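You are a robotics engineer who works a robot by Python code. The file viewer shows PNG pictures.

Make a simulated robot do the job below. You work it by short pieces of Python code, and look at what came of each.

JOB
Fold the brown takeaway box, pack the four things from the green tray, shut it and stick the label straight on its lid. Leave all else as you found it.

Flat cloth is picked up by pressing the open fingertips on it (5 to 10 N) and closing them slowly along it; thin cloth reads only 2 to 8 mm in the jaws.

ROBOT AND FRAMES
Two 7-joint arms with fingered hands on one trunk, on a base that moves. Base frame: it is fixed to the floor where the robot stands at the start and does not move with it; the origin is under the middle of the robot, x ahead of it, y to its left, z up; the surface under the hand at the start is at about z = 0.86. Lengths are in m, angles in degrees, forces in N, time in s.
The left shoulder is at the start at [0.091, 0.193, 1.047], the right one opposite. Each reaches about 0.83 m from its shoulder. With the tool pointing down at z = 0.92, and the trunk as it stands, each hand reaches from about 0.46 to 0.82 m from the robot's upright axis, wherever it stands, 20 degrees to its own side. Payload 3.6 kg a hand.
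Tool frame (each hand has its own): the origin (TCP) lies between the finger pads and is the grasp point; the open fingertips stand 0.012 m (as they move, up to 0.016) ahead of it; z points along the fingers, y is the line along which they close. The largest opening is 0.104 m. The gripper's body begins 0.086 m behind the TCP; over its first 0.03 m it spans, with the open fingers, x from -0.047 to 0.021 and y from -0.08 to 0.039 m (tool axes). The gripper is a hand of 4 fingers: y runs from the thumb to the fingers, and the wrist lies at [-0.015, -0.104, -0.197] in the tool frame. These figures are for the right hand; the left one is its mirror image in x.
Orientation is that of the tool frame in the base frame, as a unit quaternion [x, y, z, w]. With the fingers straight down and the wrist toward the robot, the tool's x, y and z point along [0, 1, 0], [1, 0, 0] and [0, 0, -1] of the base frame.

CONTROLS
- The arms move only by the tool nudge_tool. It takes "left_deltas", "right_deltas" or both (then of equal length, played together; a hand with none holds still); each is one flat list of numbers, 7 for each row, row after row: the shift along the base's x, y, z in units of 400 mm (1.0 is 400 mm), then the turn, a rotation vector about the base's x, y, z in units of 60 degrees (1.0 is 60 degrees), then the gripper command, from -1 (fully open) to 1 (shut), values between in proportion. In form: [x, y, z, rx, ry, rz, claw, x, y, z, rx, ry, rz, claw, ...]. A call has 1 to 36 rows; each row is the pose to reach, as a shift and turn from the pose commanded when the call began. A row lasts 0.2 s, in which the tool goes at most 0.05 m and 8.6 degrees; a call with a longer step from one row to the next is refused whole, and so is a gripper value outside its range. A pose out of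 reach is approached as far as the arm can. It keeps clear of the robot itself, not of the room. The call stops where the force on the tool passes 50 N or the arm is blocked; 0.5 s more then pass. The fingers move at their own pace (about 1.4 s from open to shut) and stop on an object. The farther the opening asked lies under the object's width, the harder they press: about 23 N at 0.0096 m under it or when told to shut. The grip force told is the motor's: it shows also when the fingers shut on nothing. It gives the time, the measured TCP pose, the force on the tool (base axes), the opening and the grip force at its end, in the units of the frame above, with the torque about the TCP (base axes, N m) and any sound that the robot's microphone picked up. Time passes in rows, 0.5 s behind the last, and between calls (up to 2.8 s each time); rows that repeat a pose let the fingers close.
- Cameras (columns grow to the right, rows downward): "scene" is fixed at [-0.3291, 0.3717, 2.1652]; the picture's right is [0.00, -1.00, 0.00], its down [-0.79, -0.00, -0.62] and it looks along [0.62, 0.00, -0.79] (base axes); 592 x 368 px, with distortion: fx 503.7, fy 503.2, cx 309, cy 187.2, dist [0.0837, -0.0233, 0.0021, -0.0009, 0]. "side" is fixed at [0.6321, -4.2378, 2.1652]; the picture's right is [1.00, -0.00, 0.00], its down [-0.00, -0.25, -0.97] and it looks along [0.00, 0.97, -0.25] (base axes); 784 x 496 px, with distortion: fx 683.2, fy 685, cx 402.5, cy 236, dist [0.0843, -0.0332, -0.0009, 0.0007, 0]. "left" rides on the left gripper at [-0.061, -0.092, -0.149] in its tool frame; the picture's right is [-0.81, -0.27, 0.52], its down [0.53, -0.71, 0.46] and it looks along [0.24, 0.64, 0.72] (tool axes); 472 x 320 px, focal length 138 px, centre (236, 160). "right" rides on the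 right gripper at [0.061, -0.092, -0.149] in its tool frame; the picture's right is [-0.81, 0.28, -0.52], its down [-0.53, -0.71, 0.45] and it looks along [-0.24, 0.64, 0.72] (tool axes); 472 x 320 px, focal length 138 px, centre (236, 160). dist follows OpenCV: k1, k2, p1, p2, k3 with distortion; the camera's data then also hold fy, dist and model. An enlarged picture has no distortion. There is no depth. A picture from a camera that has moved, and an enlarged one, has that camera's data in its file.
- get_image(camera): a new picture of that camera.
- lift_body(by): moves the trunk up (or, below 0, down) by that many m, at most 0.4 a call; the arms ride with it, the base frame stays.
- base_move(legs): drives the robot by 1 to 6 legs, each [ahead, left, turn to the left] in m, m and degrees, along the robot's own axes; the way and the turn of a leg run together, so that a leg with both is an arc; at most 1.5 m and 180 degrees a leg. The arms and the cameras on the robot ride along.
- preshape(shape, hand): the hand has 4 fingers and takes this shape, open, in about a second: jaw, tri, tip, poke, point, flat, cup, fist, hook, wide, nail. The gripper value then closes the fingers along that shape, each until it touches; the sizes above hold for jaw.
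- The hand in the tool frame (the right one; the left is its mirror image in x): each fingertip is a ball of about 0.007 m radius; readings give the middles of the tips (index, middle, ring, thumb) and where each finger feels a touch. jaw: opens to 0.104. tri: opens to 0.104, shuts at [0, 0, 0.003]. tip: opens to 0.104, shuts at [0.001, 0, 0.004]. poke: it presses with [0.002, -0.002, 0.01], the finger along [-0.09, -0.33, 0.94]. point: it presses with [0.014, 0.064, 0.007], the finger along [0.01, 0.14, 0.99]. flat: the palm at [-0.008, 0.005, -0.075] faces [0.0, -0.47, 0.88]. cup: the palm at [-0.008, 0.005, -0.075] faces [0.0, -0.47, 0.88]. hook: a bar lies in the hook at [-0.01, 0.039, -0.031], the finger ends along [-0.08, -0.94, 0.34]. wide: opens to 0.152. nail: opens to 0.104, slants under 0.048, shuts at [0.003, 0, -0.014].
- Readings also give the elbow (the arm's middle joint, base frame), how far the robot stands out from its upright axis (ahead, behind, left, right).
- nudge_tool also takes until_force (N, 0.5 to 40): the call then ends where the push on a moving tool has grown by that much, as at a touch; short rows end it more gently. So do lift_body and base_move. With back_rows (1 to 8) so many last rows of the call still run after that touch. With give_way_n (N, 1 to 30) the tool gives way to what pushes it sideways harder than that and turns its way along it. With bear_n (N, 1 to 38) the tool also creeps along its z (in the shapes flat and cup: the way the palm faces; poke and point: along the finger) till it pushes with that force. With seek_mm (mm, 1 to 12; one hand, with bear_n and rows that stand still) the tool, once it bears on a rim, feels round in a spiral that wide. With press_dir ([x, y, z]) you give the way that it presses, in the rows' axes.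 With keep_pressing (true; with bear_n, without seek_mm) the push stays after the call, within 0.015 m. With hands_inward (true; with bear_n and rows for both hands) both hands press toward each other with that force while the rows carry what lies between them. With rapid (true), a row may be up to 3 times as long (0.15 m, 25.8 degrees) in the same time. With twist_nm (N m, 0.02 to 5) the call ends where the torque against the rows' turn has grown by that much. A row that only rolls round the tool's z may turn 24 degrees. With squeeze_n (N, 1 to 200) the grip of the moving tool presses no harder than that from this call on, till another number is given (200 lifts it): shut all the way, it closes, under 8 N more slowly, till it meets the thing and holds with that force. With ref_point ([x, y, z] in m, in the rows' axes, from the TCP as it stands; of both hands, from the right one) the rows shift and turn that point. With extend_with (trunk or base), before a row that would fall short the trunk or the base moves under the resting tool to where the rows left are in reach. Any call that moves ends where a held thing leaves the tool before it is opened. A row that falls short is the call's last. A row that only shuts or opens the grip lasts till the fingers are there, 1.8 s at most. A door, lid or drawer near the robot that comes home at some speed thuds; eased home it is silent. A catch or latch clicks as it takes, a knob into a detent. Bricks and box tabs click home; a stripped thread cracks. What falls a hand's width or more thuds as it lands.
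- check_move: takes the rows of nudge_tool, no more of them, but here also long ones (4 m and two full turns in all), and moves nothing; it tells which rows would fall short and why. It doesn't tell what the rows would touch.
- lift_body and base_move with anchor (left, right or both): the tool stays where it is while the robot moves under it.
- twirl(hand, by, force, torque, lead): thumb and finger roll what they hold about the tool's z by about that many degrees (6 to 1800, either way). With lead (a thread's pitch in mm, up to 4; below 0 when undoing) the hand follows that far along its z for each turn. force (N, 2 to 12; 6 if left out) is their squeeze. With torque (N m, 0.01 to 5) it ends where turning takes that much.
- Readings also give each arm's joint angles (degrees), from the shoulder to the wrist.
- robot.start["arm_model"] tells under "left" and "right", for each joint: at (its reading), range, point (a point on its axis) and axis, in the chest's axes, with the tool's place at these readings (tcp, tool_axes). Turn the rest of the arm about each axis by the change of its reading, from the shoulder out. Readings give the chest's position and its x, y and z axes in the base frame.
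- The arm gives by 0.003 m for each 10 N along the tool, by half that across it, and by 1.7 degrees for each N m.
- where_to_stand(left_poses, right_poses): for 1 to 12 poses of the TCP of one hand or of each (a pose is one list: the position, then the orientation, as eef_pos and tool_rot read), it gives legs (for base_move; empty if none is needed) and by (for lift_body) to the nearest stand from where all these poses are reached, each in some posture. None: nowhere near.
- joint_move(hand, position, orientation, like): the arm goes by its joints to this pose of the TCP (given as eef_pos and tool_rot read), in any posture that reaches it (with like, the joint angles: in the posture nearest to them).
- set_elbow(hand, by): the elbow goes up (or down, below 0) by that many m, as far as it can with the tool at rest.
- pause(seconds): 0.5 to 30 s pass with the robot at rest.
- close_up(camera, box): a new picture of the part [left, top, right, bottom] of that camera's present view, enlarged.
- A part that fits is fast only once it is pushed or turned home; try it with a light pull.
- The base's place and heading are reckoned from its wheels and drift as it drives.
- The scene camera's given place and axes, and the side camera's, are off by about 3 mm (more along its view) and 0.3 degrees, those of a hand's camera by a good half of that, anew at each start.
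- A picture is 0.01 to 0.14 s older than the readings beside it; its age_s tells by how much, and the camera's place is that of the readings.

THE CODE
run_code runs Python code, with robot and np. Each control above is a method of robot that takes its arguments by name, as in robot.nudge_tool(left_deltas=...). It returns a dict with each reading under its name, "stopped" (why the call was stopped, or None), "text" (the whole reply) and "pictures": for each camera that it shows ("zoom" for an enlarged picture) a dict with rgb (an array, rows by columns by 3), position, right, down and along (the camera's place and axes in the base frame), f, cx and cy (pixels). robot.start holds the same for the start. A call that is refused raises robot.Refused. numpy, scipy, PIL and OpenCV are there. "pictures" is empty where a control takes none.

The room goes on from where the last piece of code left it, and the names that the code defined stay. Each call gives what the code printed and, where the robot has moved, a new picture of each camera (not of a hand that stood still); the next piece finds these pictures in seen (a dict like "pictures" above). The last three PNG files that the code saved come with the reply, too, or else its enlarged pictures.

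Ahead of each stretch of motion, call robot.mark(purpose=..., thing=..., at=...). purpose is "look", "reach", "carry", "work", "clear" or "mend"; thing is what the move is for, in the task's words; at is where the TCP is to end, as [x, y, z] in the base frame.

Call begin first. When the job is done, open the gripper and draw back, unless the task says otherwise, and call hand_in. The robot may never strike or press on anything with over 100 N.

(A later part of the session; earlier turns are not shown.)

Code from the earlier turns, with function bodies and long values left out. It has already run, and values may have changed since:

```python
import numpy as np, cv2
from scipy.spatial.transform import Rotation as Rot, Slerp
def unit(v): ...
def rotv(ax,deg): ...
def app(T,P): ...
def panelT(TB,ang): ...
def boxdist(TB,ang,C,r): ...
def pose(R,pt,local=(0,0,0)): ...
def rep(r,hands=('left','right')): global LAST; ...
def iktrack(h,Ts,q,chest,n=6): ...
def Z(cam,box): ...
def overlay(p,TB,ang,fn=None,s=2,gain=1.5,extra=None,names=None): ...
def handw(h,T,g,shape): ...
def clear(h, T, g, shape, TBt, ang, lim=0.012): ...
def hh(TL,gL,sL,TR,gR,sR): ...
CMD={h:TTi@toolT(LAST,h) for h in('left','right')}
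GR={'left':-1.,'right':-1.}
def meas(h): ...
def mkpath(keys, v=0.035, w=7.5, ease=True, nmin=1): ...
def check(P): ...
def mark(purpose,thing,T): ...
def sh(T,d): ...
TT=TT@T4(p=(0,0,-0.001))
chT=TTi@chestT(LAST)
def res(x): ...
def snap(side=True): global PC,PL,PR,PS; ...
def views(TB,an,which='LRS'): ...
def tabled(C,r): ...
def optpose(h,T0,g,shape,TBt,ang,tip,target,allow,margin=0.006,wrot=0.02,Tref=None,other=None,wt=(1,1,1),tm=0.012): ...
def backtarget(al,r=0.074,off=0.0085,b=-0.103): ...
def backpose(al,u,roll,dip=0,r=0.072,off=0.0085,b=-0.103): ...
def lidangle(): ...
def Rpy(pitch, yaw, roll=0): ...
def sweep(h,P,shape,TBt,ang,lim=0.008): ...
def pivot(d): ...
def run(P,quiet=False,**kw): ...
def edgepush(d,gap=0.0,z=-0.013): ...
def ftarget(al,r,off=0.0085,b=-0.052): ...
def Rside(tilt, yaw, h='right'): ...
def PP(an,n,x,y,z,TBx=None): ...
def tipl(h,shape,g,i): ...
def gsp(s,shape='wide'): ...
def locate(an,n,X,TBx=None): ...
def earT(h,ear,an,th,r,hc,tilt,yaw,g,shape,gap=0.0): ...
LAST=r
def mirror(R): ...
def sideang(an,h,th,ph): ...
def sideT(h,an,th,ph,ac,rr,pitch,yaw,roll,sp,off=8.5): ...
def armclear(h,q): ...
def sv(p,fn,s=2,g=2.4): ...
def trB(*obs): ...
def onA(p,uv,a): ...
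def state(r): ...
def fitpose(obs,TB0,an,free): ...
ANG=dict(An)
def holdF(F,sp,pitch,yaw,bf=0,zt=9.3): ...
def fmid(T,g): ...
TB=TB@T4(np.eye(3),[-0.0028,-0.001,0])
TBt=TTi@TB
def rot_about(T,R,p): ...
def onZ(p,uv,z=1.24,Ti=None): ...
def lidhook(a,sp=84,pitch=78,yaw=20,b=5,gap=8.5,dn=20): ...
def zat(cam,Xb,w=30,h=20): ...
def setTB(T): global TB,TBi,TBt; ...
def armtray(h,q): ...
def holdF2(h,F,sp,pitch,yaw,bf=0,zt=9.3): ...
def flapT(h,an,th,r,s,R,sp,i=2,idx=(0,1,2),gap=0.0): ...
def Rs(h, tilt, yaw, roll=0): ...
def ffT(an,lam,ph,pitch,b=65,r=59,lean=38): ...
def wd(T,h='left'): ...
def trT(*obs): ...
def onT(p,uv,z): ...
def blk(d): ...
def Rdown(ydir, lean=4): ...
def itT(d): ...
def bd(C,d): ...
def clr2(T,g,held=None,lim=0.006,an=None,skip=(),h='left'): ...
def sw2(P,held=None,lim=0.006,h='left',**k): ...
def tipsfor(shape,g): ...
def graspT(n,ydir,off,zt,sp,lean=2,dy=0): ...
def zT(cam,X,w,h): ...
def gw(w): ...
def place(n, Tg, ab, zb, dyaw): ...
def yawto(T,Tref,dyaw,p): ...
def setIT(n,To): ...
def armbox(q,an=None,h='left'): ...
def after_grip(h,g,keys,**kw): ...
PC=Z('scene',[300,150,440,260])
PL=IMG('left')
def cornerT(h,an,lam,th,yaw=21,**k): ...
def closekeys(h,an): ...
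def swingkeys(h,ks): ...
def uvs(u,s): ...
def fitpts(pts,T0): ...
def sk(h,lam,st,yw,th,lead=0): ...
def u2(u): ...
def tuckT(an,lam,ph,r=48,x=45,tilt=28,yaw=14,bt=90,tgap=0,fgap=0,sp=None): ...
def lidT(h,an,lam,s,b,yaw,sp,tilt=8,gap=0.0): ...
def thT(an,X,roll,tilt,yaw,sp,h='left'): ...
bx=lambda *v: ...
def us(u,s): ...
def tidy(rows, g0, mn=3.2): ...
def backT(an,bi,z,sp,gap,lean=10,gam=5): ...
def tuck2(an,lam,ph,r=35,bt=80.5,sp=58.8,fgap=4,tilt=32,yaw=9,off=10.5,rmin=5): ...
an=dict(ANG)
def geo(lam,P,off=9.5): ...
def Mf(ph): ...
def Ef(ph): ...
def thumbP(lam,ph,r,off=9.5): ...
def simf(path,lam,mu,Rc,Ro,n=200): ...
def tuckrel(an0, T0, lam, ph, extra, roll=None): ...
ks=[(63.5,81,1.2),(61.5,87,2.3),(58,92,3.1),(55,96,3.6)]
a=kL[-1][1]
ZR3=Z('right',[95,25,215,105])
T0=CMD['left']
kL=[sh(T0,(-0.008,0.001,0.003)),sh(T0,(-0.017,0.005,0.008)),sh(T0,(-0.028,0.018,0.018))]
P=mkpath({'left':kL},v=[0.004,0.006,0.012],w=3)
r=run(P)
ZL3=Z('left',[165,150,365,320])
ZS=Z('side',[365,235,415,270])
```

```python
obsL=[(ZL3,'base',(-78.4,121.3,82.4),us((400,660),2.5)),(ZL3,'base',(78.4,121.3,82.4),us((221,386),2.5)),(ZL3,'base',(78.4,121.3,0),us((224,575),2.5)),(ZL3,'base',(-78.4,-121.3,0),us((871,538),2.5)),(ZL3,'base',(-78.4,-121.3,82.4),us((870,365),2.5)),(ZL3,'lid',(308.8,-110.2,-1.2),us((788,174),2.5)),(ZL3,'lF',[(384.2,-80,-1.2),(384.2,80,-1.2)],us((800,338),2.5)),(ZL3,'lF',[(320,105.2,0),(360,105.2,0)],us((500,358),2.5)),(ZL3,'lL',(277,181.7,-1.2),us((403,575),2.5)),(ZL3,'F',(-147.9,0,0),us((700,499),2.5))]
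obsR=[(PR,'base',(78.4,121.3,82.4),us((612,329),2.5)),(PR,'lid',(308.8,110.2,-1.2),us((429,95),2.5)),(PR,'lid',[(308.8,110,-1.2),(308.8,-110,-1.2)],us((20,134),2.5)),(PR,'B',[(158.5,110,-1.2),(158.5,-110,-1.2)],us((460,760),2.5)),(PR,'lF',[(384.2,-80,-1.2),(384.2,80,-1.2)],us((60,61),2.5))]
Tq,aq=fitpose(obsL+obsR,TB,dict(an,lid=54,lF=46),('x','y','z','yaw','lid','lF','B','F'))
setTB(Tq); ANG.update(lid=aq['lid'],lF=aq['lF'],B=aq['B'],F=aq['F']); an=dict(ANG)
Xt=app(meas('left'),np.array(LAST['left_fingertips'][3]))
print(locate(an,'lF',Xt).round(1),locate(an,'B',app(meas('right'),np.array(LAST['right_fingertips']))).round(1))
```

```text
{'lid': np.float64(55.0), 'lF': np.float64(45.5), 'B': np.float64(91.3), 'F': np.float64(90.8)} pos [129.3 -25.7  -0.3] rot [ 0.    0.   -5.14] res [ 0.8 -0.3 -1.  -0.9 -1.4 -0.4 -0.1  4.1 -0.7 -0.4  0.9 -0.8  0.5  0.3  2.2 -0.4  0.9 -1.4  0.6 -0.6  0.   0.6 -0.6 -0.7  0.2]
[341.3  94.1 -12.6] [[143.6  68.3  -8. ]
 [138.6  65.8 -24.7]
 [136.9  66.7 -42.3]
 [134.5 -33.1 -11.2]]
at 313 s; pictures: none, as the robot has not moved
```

```python
def padT(a,R,r,bt,sp,off=7.6):
    g=gsp(sp,'jaw'); return pose(R,PP(a,'lF',308.8+r,bt,-off),tipl('left','jaw',g,3)),g
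def mincl(T,g,a):
    C,rr,Lb=handw('left',T,g,'jaw'); m=1
    for n,d in boxdist(TBt,a,C,rr).items():
        if n=='lF': d=np.where(Lb=='tht',1,np.where(Lb=='thm',d+0.002,d))
        m=min(m,d.min())
    m=min(m,(np.where(C[:,0]>-0.05,C[:,2],1)-rr).min()-0.006)
    return m*1e3
seq=[(55,50,60),(55,70,56),(54,90,53),(54,112,50),(65,112,48)]
AS=[dict(an,lid=l,lF=p) for l,p,r_ in seq]
Rc0=CMD['left'][:3,:3]
def cost(v,show=False):
    c=0; sp=np.clip(v[6],55,118); Rp=Rc0
    for i,(a,(l,p,r_)) in enumerate(zip(AS,seq)):
        t=[0,0.1,0.45,0.8,1][i]; R=Rot.from_rotvec(np.radians(v[3:6])*t).as_matrix()@Rot.from_rotvec(np.radians(v[:3])).as_matrix()@Rc0
        T,g=padT(a,R,r_,92,sp); n=R.T@panelT(TBt,a)['lF'][:3,2]; cl=mincl(T,g,a); w=wd(T)
        c+=np.degrees(Rot.from_matrix(R@Rp.T).magnitude())*0.02; Rp=R
        c+=max(0,7-cl)*0.5+max(0,300-w)*0.05+max(0,(0.6 if i==0 else 0.75)-n[1])*30+max(0,n[2]-0.45)*30+max(0,-0.05-n[2])*30
        if show: print(l,p,n.round(2),round(cl,1),int(w),(T[:3,3]*1e3).round(),clear('left',T,g,'jaw',TBt,a,0.012),hh(T,g,'jaw',meas('right'),GR['right'],'jaw'))
    return c
from scipy.optimize import minimize
best=[]
for v0 in ([-20,85,20,0,-30,0,100],[0,70,40,0,-20,0,80],[20,90,0,0,-40,0,110],[30,80,30,0,-40,0,70]):
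    s=minimize(cost,np.array(v0,float),method='Nelder-Mead',options=dict(maxfev=500,initial_simplex=np.array(v0,float)+np.r_[np.zeros((1,7)),np.eye(7)*15])); best.append((s.fun,s.x)); print(round(s.fun,2),s.x.round())
best.sort(key=lambda b:b[0]); cost(best[0][1],True)
```

```text
7.73 [-19.  68.  26.  -2. -39.   3. 102.]
9.38 [-15.  84.  33.  -3. -27.   9. 109.]
7.8 [-19.  70.  25.   7. -59.  -4. 105.]
7.39 [ -8. 108.  47.  -9. -39.   6.  97.]
55 50 [-0.02  0.88  0.47] 7.0 299 [ 45.  99. 116.] lF:tht+0 lF:thm+5 oL:tip0+7 sL:tip0+8 FL:tip0+9 F:tip0+10 159(tip0,mid)
55 70 [-0.29  0.87  0.41] 5.8 303 [57. 98. 99.] lF:tht+0 lF:thm+4 oL:tip0+7 FL:tip0+9 oL:tip1+9 F:tip1+11 FL:tip1+11 145(tip0,tip0)
54 90 [-0.37  0.84  0.39] 5.5 291 [80. 95. 94.] lF:tht+0 lF:thm+4 oL:tip0+6 oL:tip1+7 FL:tip0+8 FL:tip1+10 118(tip0,tip0)
54 112 [-0.5   0.78  0.37] 5.3 293 [104.  93.  92.] lF:tht+0 lF:thm+3 lL:thm+6 oL:tip0+6 lL:tht+7 oL:tip1+7 BL:tip0+9 FL:tip1+9 FL:tip0+10 oL:tip2+11 92(tip0,tip0)
65 112 [-0.55  0.75  0.37] 5.4 301 [102.  94.  70.] lF:tht+0 lF:thm+3 F:tht+5 iL:thm+5 sL:thm+5 F:thm+7 lL:thm+7 oL:thm+7 oL:tip0+7 oL:tip1+7 lL:tht+8 BL:tip0+9 FL:tip1+9 iL:tht+9 sL:tht+9 FL:thm+10 FL:tip0+11 oL:tip2+11 93(tip0,tip0)
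at 313 s; pictures: none, as the robot has not moved
```

```python
def mincl(T,g,a):
    C,rr,Lb=handw('left',T,g,'jaw'); m=1; th=np.isin(Lb,('tht','thm'))
    for n,d in boxdist(TBt,a,C,rr).items():
        if n=='lF': d=np.where(Lb=='tht',1,np.where(Lb=='thm',d+0.007,d))
        else: d=np.where(th,d+0.005,d)
        m=min(m,d.min())
    m=min(m,(np.where(C[:,0]>-0.05,C[:,2],1)-rr).min()-0.004)
    return m*1e3-3
best=[]
for v0 in ([-19,68,26,-2,-39,3,102],[-19,70,25,7,-59,-4,105],[-15,84,33,-3,-27,9,109],[-19,75,30,0,-25,0,115]):
    s=minimize(cost,np.array(v0,float),method='Nelder-Mead',options=dict(maxfev=700,initial_simplex=np.array(v0,float)+np.r_[np.zeros((1,7)),np.eye(7)*8])); best.append((s.fun,s.x)); print(round(s.fun,2),s.x.round())
best.sort(key=lambda b:b[0]); cost(best[0][1],True); print(); cost(best[1][1],True)
```

```text
5.12 [-24.  68.  26.   5. -53.  -1. 125.]
5.17 [-26.  68.  26.  12. -52.  -5. 118.]
5.54 [-16.  84.  34.  -4. -32.   6. 131.]
5.45 [-17.  72.  29.  -6. -16.   9. 137.]
55 50 [0.72 0.6  0.35] 7.5 266 [ 79.  94. 133.] lF:tht+0 lF:thm+4 101(tip0,mid)
55 70 [0.52 0.76 0.4 ] 7.0 282 [ 91.  93. 121.] lF:tht+0 lF:thm+3 oL:tip1+10 sL:tip1+10 89(tip0,mid)
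54 90 [0.5  0.75 0.43] 7.6 302 [108.  92. 129.] lF:tht+0 lF:thm+4 81(tip1,mid)
54 112 [0.44 0.78 0.45] 7.6 333 [123.  90. 139.] lF:tht+0 lF:thm+4 lL:thm+7 lL:tht+7 78(tip1,prox)
65 112 [0.43 0.79 0.45] 7.4 359 [114.  90. 123.] lF:tht+0 lF:thm+4 F:tht+5 iL:thm+6 sL:thm+6 F:thm+7 lL:thm+7 lL:tht+8 oL:thm+8 iL:tht+9 sL:tht+9 FL:thm+10 82(tip2,prox)

55 50 [0.73 0.6  0.33] 7.3 266 [ 79.  95. 133.] lF:tht+0 lF:thm+3 101(tip0,mid)
55 70 [0.52 0.76 0.39] 7.0 282 [ 91.  94. 121.] lF:tht+0 lF:thm+3 oL:tip1+10 sL:tip1+10 89(tip0,mid)
54 90 [0.5  0.75 0.44] 7.6 301 [109.  91. 130.] lF:tht+0 lF:thm+4 80(tip1,mid)
54 112 [0.43 0.79 0.45] 7.4 328 [123.  87. 140.] lF:tht+0 lF:thm+3 lL:thm+7 lL:tht+8 76(tip1,prox)
65 112 [0.42 0.8  0.44] 7.0 349 [114.  86. 124.] lF:tht+0 lF:thm+3 F:tht+5 lL:thm+6 iL:thm+8 lL:tht+8 sL:thm+8 F:thm+9 iL:tht+10 oL:thm+10 sL:tht+10 78(tip1,prox)
at 313 s; pictures: none, as the robot has not moved
```

```python
v=best[0][1].copy(); Rs_=Rot.from_rotvec(np.radians(v[:3])).as_matrix()@Rc0
def Rp(t): return Rot.from_rotvec(np.radians(v[3:6])*t).as_matrix()@Rs_
def Rin(t,ex=(0,0,0)): return Rot.from_rotvec(np.radians(ex)).as_matrix()@Rot.from_rotvec(np.radians(v[:3])*t).as_matrix()@Rc0
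kA=[padT(an,Rin(0.3,(0,0,6)),42,104,80,off=24),padT(an,Rin(0.65,(0,0,8)),52,104,105,off=26),padT(an,Rin(0.95),59,94,118,off=16)]
fold=[(55,50,60,0),(55,60,58,0.04),(55,70,56,0.1),(54.5,80,54.5,0.25),(54,88,53,0.42)]
kB=[padT(dict(an,lid=l,lF=p),Rp(t),r_,91,118) for l,p,r_,t in fold]
PA=mkpath({'left':kA+kB},v=[0.025,0.025,0.02,0.008,0.006,0.006,0.006,0.006],w=7.5); PA={'left':tidy(PA['left'],GR['left'])}
for i,(T,g) in enumerate(PA['left']):
    th=locate(an,'lF',app(T,tipl('left','jaw',g,3))); ph=max(an['lF'],geo(an['lid']+an['B']-90,(app(np.linalg.inv(TBt),app(T,tipl('left','jaw',g,3)))*1e3)[[0,2]]+[1.8,0],7.6)[0])
    print(i,round(15+(1-g)/2*103.5),th.round(),round(ph),clear('left',T,g,'jaw',TBt,dict(an,lF=ph),0.012),int(wd(T)),hh(T,g,'jaw',meas('right'),GR['right'],'jaw'))
check(PA)
q=np.array(LAST['left_joint angles'],float)
for (qq,e,el) in iktrack('left',[TT@T for T,g in PA['left'][::3]],q,chT): print(qq.round(),np.round(e,3))
```

```text
0 59 [340.  96. -16.] 45 lF:tht+8 291 131(tip2,prox)
1 67 [344. 100. -19.] 45 lF:tht+11 278 133(tip2,prox)
2 73 [348. 102. -21.] 45  267 135(tip2,prox)
3 79 [351. 104. -24.] 45  258 136(tip2,prox)
4 86 [353. 105. -26.] 45  250 136(tip2,prox)
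5 93 [356. 105. -26.] 45  244 135(tip1,prox)
6 99 [359. 105. -26.] 45  240 132(tip1,prox)
7 105 [361. 104. -26.] 45  240 128(tip1,prox)
8 111 [364. 101. -25.] 45  245 120(tip1,prox)
9 118 [367.  96. -22.] 45  254 110(tip0,prox)
10 118 [368.  94. -16.] 45 lF:tht+8 261 104(tip0,prox)
11 118 [368.  92. -10.] 45 lF:tht+2 lF:thm+6 263 102(tip0,mid)
12 118 [369.  91.  -4.] 49 lF:tht+0 lF:thm+3 266 100(tip0,mid)
13 118 [369.  91.   2.] 55 lF:tht+0 lF:thm+3 oL:tip2+11 sL:tip2+11 oL:tip1+12 sL:tip1+12 269 98(tip0,mid)
14 118 [367.  91.   8.] 61 lF:tht+0 lF:thm+3 oL:tip1+10 sL:tip1+10 oL:tip2+12 sL:tip2+12 274 94(tip0,mid)
15 118 [364.  91.  15.] 68 lF:tht+0 lF:thm+3 oL:tip1+9 sL:tip1+9 280 89(tip0,mid)
16 118 [360.  91.  19.] 74 lF:tht+0 lF:thm+3 oL:tip1+12 sL:tip1+12 285 86(tip0,mid)
17 118 [357.  91.  24.] 80 lF:tht+0 lF:thm+3 291 83(tip0,mid)
18 118 [353.  91.  27.] 85 lF:tht+0 lF:thm+3 296 81(tip1,mid)
19 118 [352.  91.  28.] 87 lF:tht+0 lF:thm+3 299 80(tip1,mid)
20 rows: ['every row is in reach']
[ 169.   15. -146.   21.   19.   28.  171.] 0.303
[ 169.   15. -146.   21.    9.   28.  171.] 0.333
[ 169.   15. -146.   18.   -5.   31.  171.] 0.406
[ 169.   12. -146.    7.  -18.   46.  171.] 0.52
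[ 169.   12. -146.    6.  -21.   52.  171.] 0.554
[ 168.   12. -146.    7.  -17.   47.  171.] 0.525
[ 167.   15. -146.   15.   -4.   31.  171.] 0.437
at 313 s; pictures: scene, side
```

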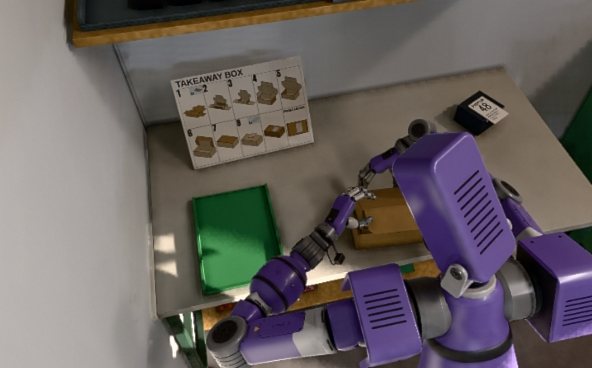

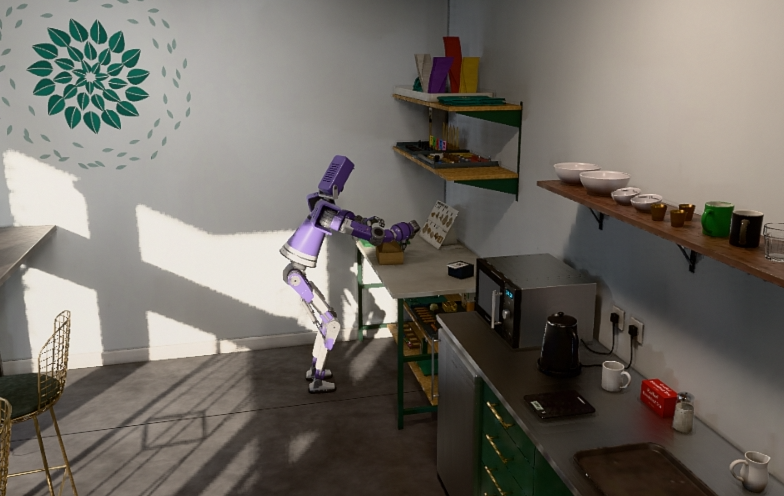

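```python
kA=[padT(an,Rin(0.3,(0,0,-5)),38,112,80,off=22),padT(an,Rin(0.65,(0,0,-6)),48,118,105,off=24),padT(an,Rin(0.96,(0,0,-1)),58,98,118,off=17)]
PA=mkpath({'left':kA+kB},v=[0.025,0.025,0.02,0.008,0.006,0.006,0.006,0.006],w=7.5); PA={'left':tidy(PA['left'],GR['left'])}
for i,(T,g) in enumerate(PA['left']):
    th=locate(an,'lF',app(T,tipl('left','jaw',g,3))); ph=max(an['lF'],geo(an['lid']+an['B']-90,(app(np.linalg.inv(TBt),app(T,tipl('left','jaw',g,3)))*1e3)[[0,2]]+[1.8,0],7.6)[0])
    print(i,round(15+(1-g)/2*103.5),th.round(),round(ph),clear('left',T,g,'jaw',TBt,dict(an,lF=ph),0.014),int(wd(T)))
check(PA)
for (qq,e,el) in iktrack('left',[T for T,g in PA['left'][::3]],q,chT): print(qq.round(),np.round(e,3))
```

```text
0 62 [340.  97. -15.] 45 lF:tht+7 299
1 69 [343. 104. -18.] 45 lF:tht+10 300
2 75 [345. 109. -20.] 45 lF:tht+13 300
3 82 [348. 113. -23.] 45  299
4 89 [350. 116. -24.] 45  299
5 96 [353. 119. -24.] 45  298
6 102 [355. 119. -24.] 45  296
7 107 [358. 117. -24.] 45  291
8 111 [361. 111. -24.] 45  282
9 118 [365. 105. -23.] 45  273
10 118 [366. 100. -19.] 45 lF:tht+11 266
11 118 [367.  96. -14.] 45 lF:tht+6 lF:thm+11 265
12 118 [368.  93.  -8.] 45 lF:tht+0 lF:thm+4 265
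13 118 [369.  91.  -2.] 51 lF:tht+0 lF:thm+3 oL:tip2+12 sL:tip2+12 lL:tip0+14 266
14 118 [368.  91.   4.] 56 lF:tht+0 lF:thm+3 oL:tip1+11 sL:tip1+11 oL:tip2+12 sL:tip2+12 lL:tip0+14 271
15 118 [366.  91.  10.] 63 lF:tht+0 lF:thm+3 oL:tip1+10 sL:tip1+10 oL:tip2+12 sL:tip2+12 lL:tip0+14 276
16 118 [363.  91.  16.] 69 lF:tht+0 lF:thm+3 oL:tip1+9 sL:tip1+9 oL:tip2+12 sL:tip2+13 281
17 118 [360.  91.  20.] 75 lF:tht+0 lF:thm+3 oL:tip1+12 sL:tip1+12 oL:tip2+13 sL:tip2+13 286
18 118 [357.  91.  24.] 80 lF:tht+0 lF:thm+3 291
19 118 [353.  91.  27.] 85 lF:tht+0 lF:thm+3 296
20 118 [352.  91.  28.] 87 lF:tht+0 lF:thm+3 299
21 rows: ['every row is in reach']
[ 40.  72. -37. 132.  40.   7.  57.] 0.0
[ 47.  78. -43. 132.  50.   3.  71.] 0.0
[ 42.  78. -35. 133.  59.  -8.  82.] 0.0
[ 29.  70. -20. 138.  48. -29. 107.] 0.0
[ 26.  63. -19. 139.  43. -38. 116.] 0.0
[ 25.  60. -20. 137.  39. -35. 114.] 0.0
[ 22.  56. -20. 134.  29. -27. 108.] 0.0
at 313 s; pictures: scene, side
```

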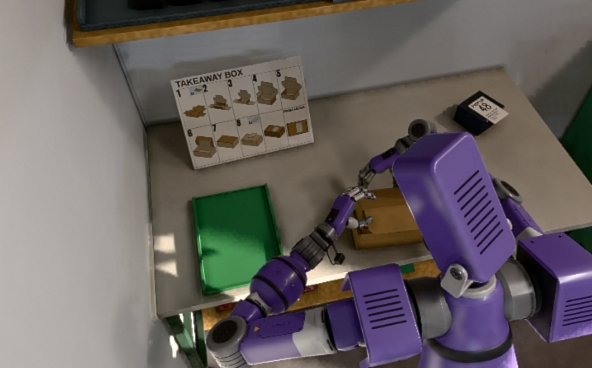

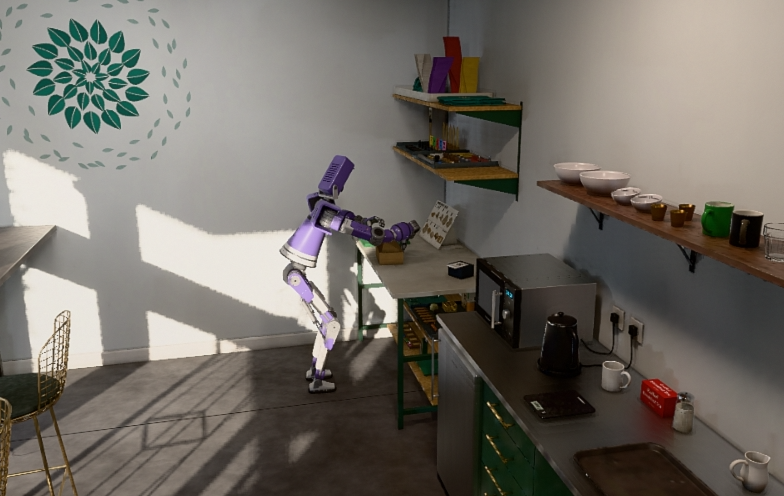

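```python
P={'left':PA['left'][:12]}
mark('mend','front flap of the lid (regrip with the thumb pad)',P['left'][-1][0])
r=run(P); rep(r,('right',))
snap()
overlay(PL,TB,an,'a.png',s=2.5); overlay(PR,TB,an,'b.png',s=2.5); overlay(PC,TB,an,'c.png',s=2);
```

```text
t 315.9 stopped: None
left T-pos [ 80.   98.  145.3] F [0.4 0.1 0.1] w 0.0979 gf 0.1 q [27.2, 66.2, -20.2, 138.9, 43.5, -34.7, 116.3] elb [-248.  469.  207.]
  | left joints allow a turn about the tool's z of: [360.0, -150.0]
  err left [-0.5  0.7 -1. ] [-0.4  0.2  0.3]
t 315.9 stopped: None
right T-pos [220.  -16.9  64.4] F [-0.5 -0.5 -0.2] w 0.0859 gf 0.1 q [89.7, 13.9, -51.0, 52.2, 92.3, -83.9, -52.2] elb [  -3. -249.  224.]
  | left joints allow a turn about the tool's z of: [360.0, -150.0]
at 316 s; pictures: scene, left, side, a.png, b.png, c.png
```

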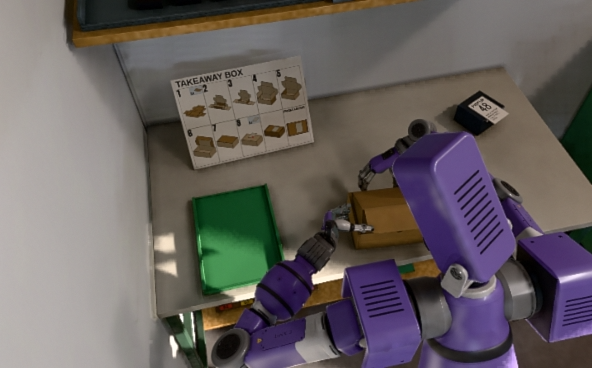

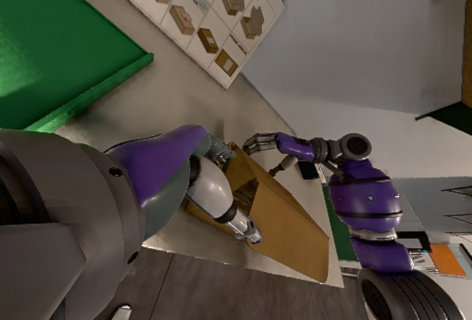

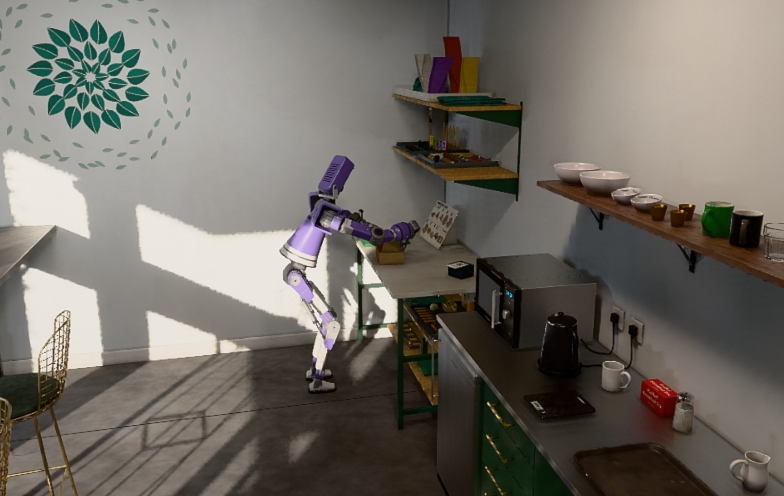

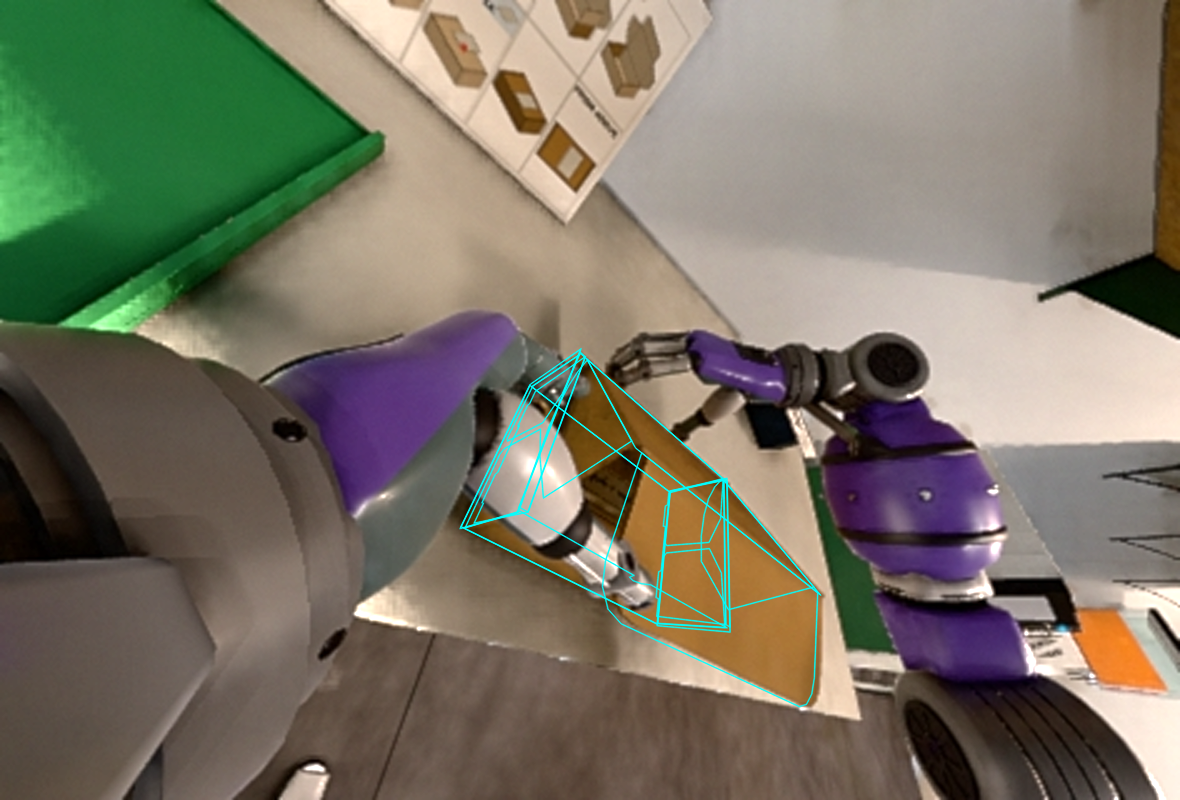

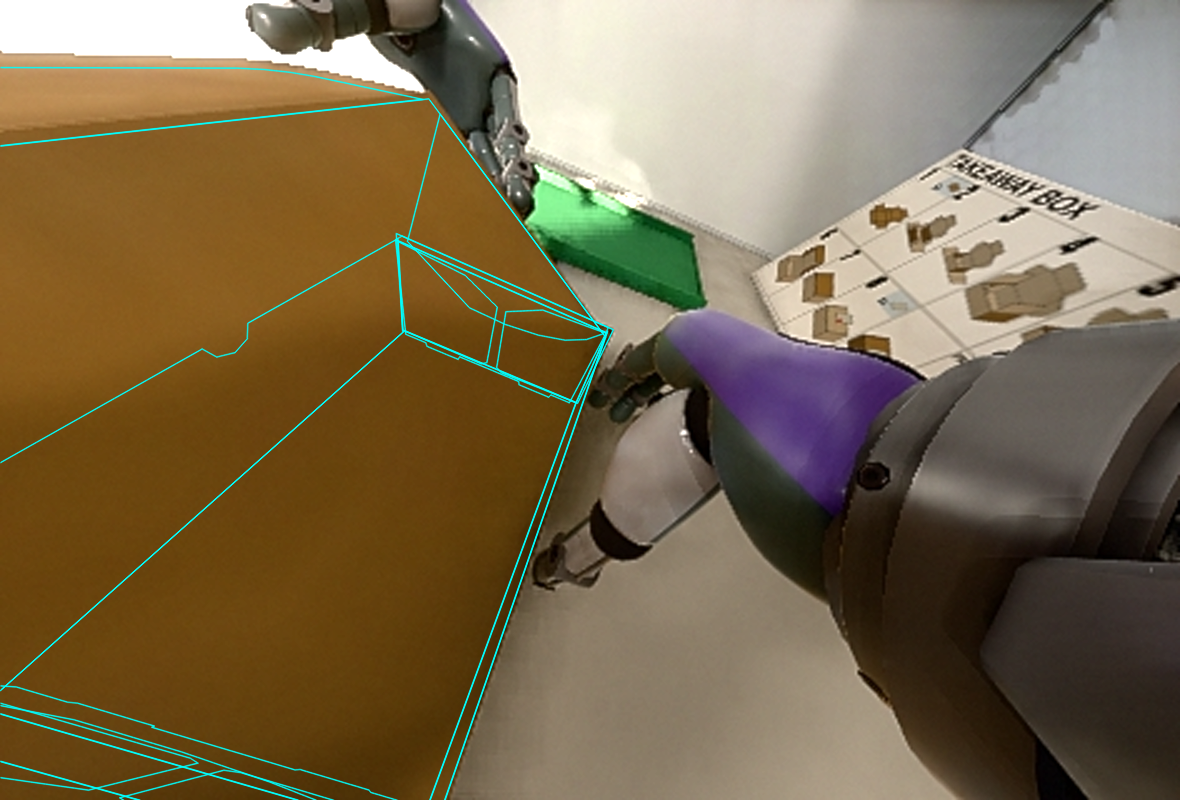

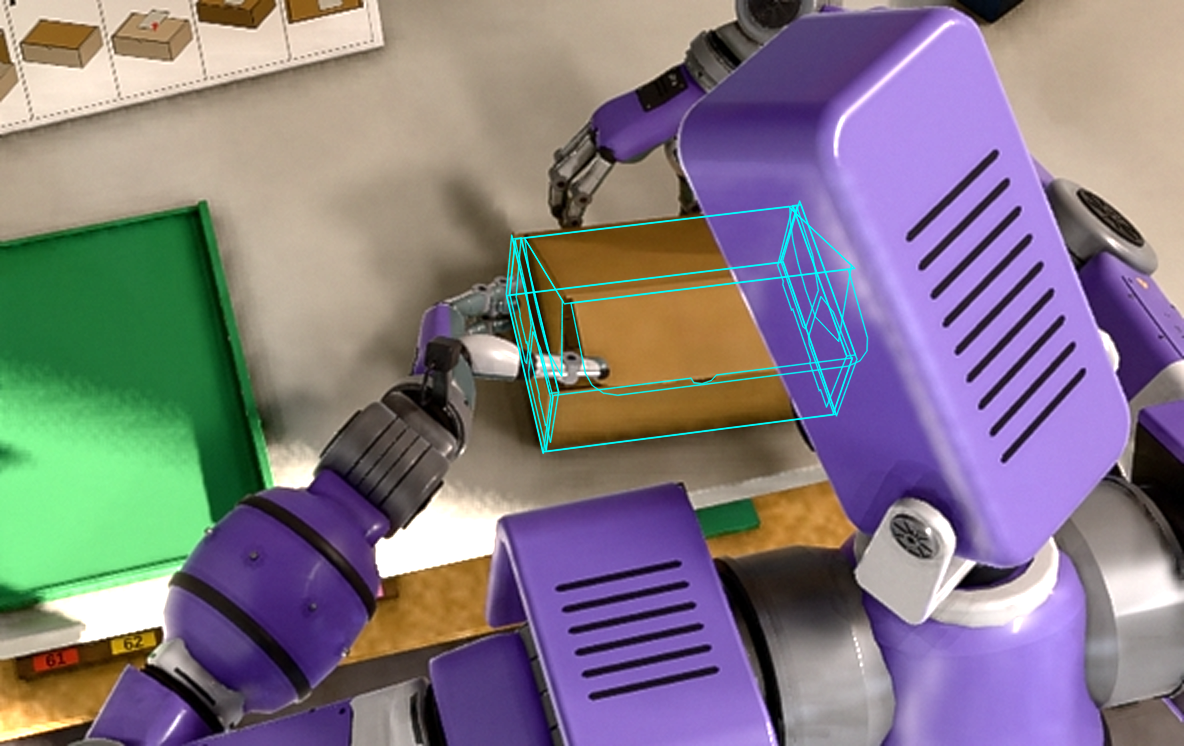

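```python
print(LAST['left_fingertips'],tipl('left','jaw',GR['left'],3),GR['left'])
print(locate(an,'lF',app(meas('left'),np.array(LAST['left_fingertips'][3]))).round(1))
fold=[(54.5,50,60,0),(54.5,60,58,0.04),(54.5,70,56,0.1),(54,80,54.5,0.25),(53.5,89,53,0.42)]
kB=[padT(dict(an,lid=l,lF=p),Rp(t),r_,89.5,118) for l,p,r_,t in fold]
P=mkpath({'left':kB},v=0.005,w=3.5); P={'left':[(T,-1.0) for T,g in P['left']]}
mark('work','front flap of the lid',kB[-1][0])
r=run(P); rep(r,('right',))
snap(); a=dict(an,lid=53.5,lF=89)
ZL3=Z('left',[170,120,370,320])
overlay(ZL3,TB,a,'a.png',s=2.5); overlay(PR,TB,a,'b.png',s=2.5); overlay(PS,TB,a,'c.png',s=1.7);
```

```text
[[-0.0064, 0.0588, 0.0035], [0.0101, 0.059, 0.0041], [0.0279, 0.0598, -0.0003], [0.0001, -0.0584, 0.0027]] [-0.     -0.0588  0.002 ] -0.9903381642512077
[367.5  96.1 -12.6]
t 318.7 stopped: None
left T-pos [107.5  90.5 129.6] F [-3.2  0.6  0.3] w 0.0954 gf 0.0 q [20.2, 52.8, -19.8, 131.8, 22.1, -21.2, 106.3] elb [-274.  436.  142.]
  | left_touch: [-, -, -, [0.0034, -0.054, 0.0043]]
  | right_touch: [[0.0101, 0.0497, 0.0063], -, -, -]
  | left joints allow a turn about the tool's z of: [360.0, -170.0]
  err left [-0.3  0.9  0.1] [-0.   0.   0.1]
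t 318.7 stopped: None
right T-pos [219.4 -17.3  65.3] F [ 4.1 -1.   0. ] w 0.0855 gf 0.1 q [89.8, 14.0, -51.0, 52.2, 92.2, -83.7, -52.1] elb [  -2. -250.  225.]
  | left_touch: [-, -, -, [0.0034, -0.054, 0.0043]]
  | right_touch: [[0.0101, 0.0497, 0.0063], -, -, -]
  | left joints allow a turn about the tool's z of: [360.0, -170.0]
at 321 s; pictures: scene, left, side, a.png, b.png, c.png
```

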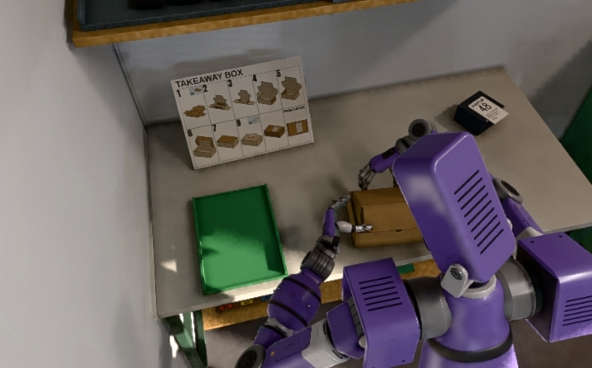

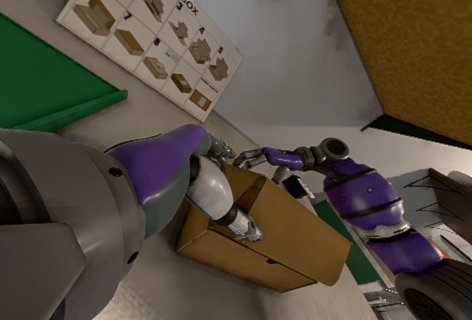

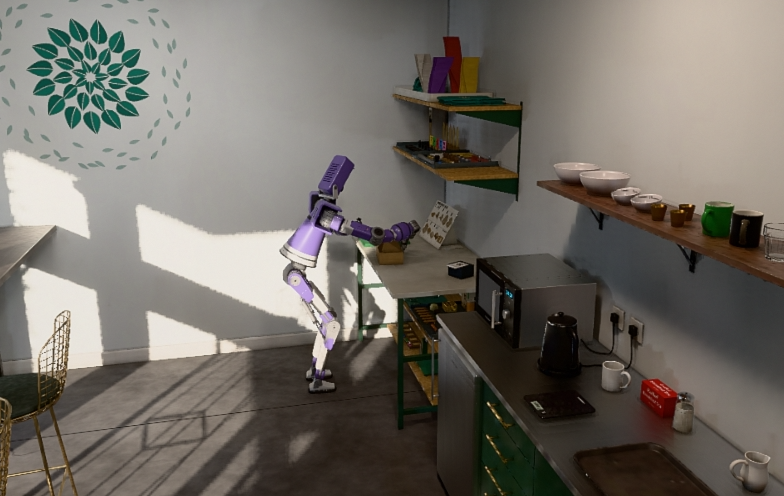

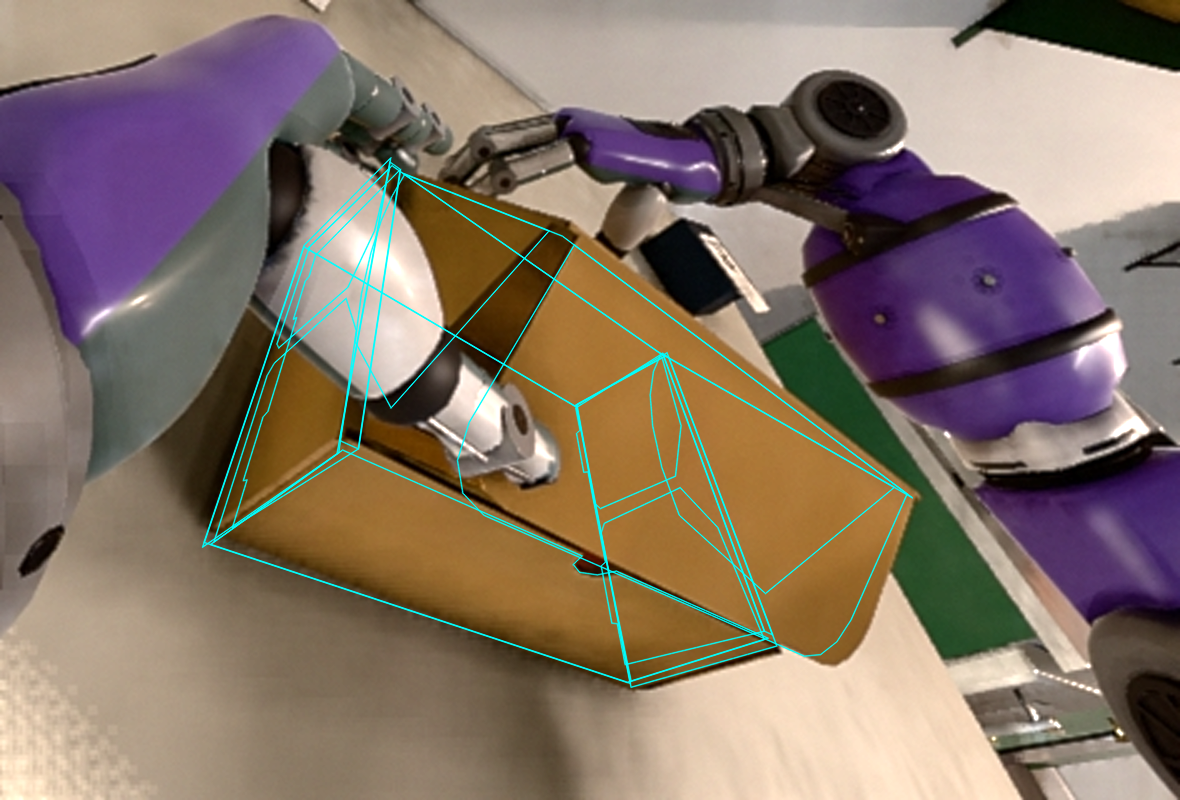

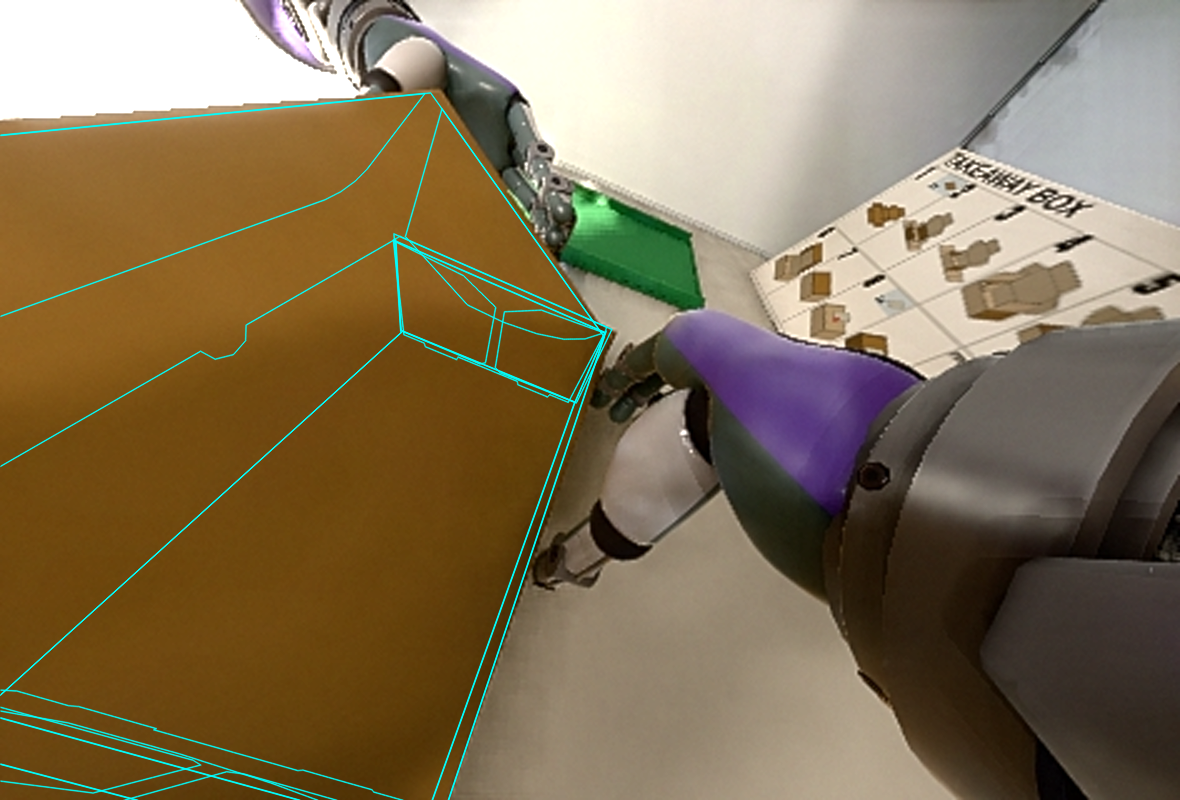

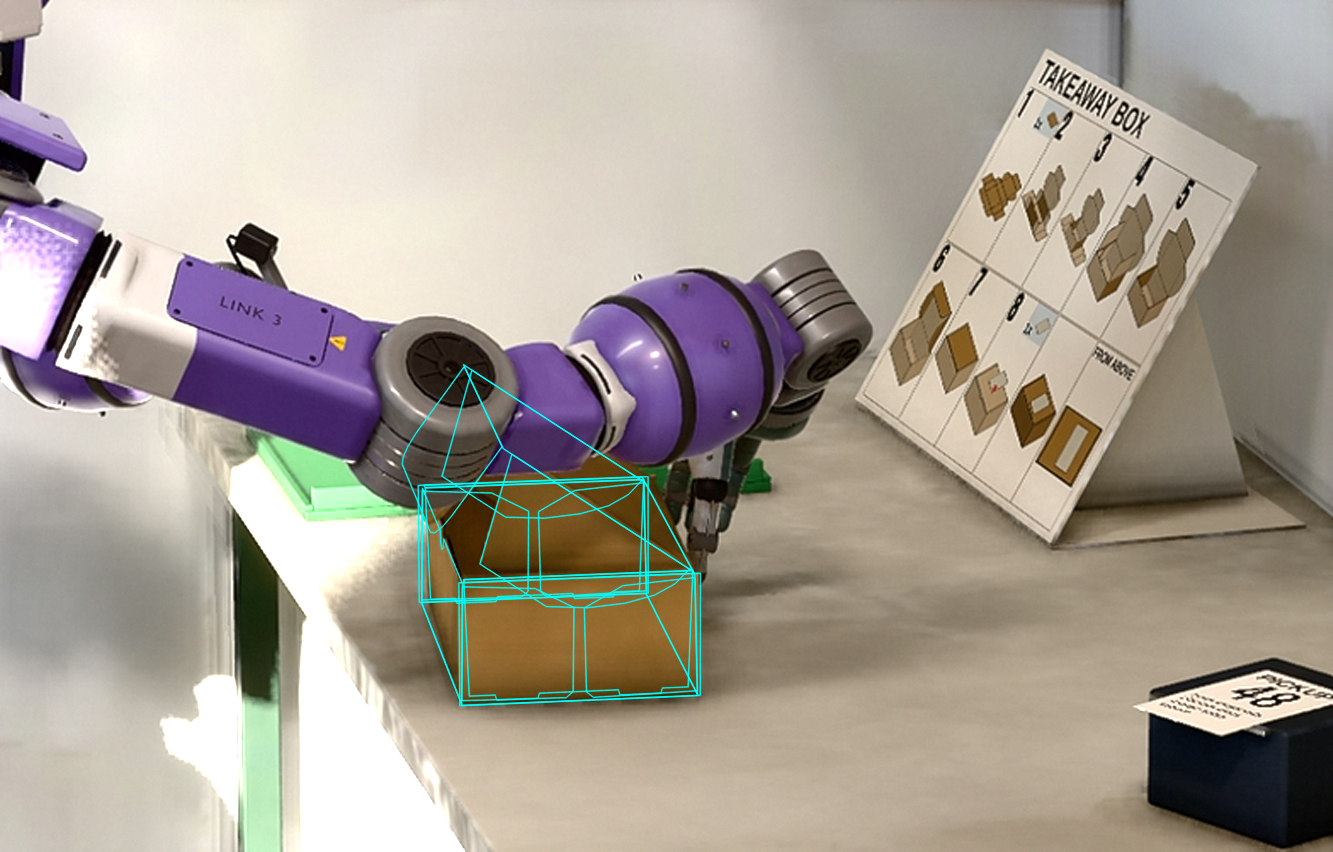

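```python
sv(ZL3,'a.png',2.5,1.6); sv(PR,'b.png',2.5,1.6)
```

```text
at 321 s; pictures: a.png, b.png
```

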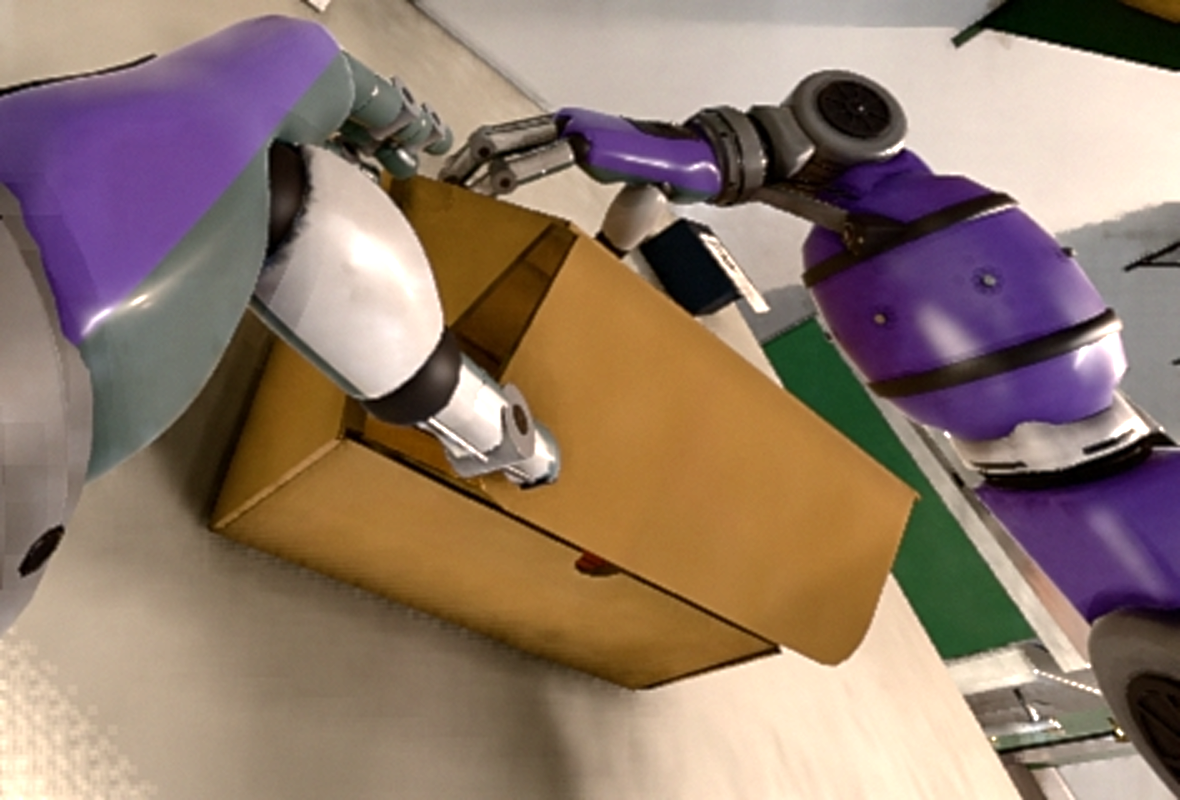

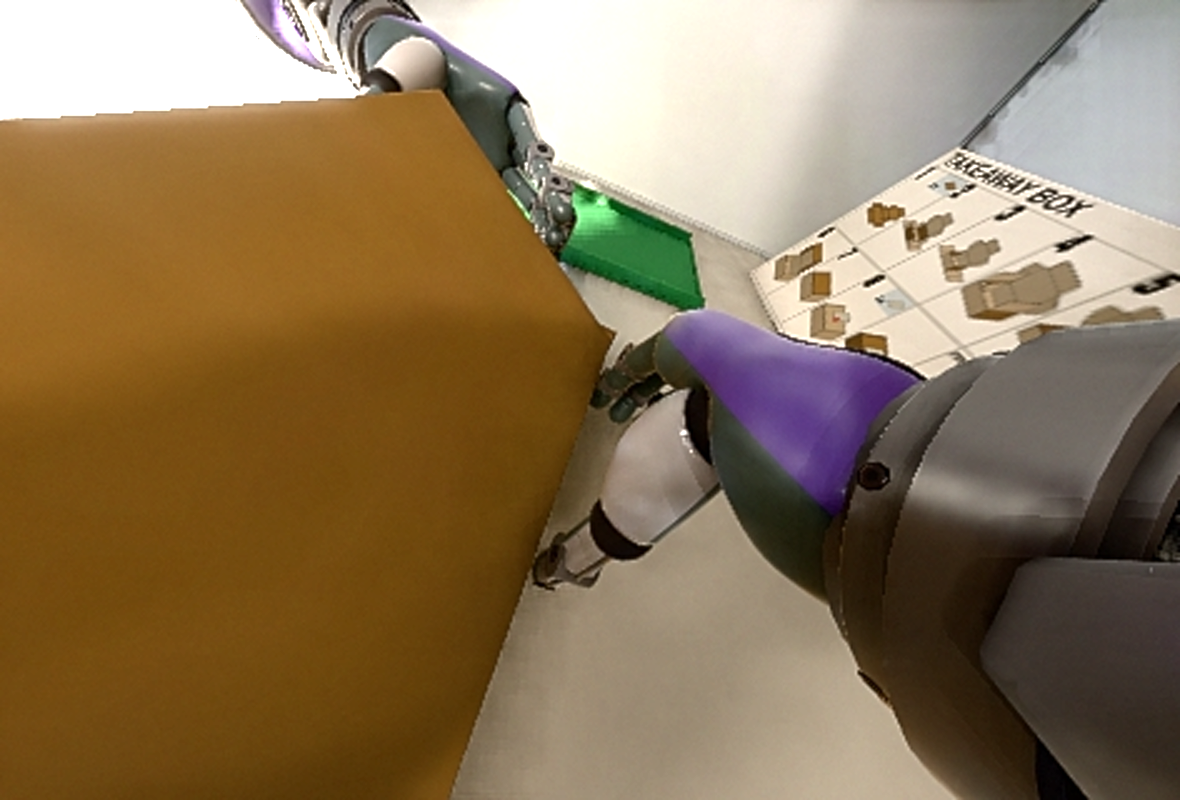

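```python
obsL=[(ZL3,'base',(-78.4,121.3,82.4),us((338,438),2.5)),(ZL3,'base',(-78.4,121.3,0),us((210,528),2.5)),(ZL3,'base',(-78.4,-121.3,0),us((640,690),2.5)),(ZL3,'lid',(308.8,-110.2,-1.2),us((919,496),2.5)),(ZL3,'lid',(308.8,110.2,-1.2),us((570,220),2.5)),(ZL3,'lF',[(384.2,-80,-1.2),(384.2,80,-1.2)],us((700,606),2.5)),(ZL3,'lF',[(384.2,-80,-1.2),(384.2,80,-1.2)],us((560,540),2.5)),(ZL3,'lF',[(320,105.2,-1.2),(360,105.2,-1.2)],us((510,365),2.5)),(ZL3,'lF',[(320,-105.2,-1.2),(360,-105.2,-1.2)],us((880,600),2.5))]
obsR=[(PR,'base',(78.4,121.3,82.4),us((615,331),2.5)),(PR,'lid',(308.8,110.2,-1.2),us((441,90),2.5)),(PR,'lid',[(308.8,110,-1.2),(308.8,-110,-1.2)],us((20,121),2.5)),(PR,'B',[(158.5,110,-1.2),(158.5,-110,-1.2)],us((462,760),2.5))]
Tq,aq=fitpose(obsL+obsR,TB,dict(an,lid=53,lF=86),('x','y','z','yaw','lid','lF','B'))
setTB(Tq); ANG.update(lid=aq['lid'],lF=aq['lF'],B=aq['B']); an=dict(ANG)
Xt=app(meas('left'),np.array(LAST['left_fingertips'][3]))
print(locate(an,'lF',Xt).round(1),locate(an,'lF',app(CMD['left'],tipl('left','jaw',-1,3))).round(1),locate(an,'B',app(meas('right'),np.array(LAST['right_fingertips']))).round(1))
print(clear('left',meas('left'),-1,'jaw',TBt,an,0.015))
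```

```text
{'lid': np.float64(54.3), 'lF': np.float64(85.3), 'B': np.float64(90.6)} pos [130.2 -28.4   1.8] rot [ 0.    0.   -6.52] res [ 1.1 -0.5 -0.7  1.2 -1.5  0.6  0.6 -0.1  0.1 -0.  -0.4  0.1  0.2  0.   1.4  0.3 -0.6 -0.1  0.4 -1.2]
[366.6  91.8  -6.1] [366.6  89.9  -6.3] [[142.   71.5  -5.6]
 [137.8  70.2 -20.6]
 [136.2  71.5 -38.1]
 [133.5 -28.9  -9.3]]
lF:tht-1 lF:thm+3
at 321 s; pictures: none, as the robot has not moved
```

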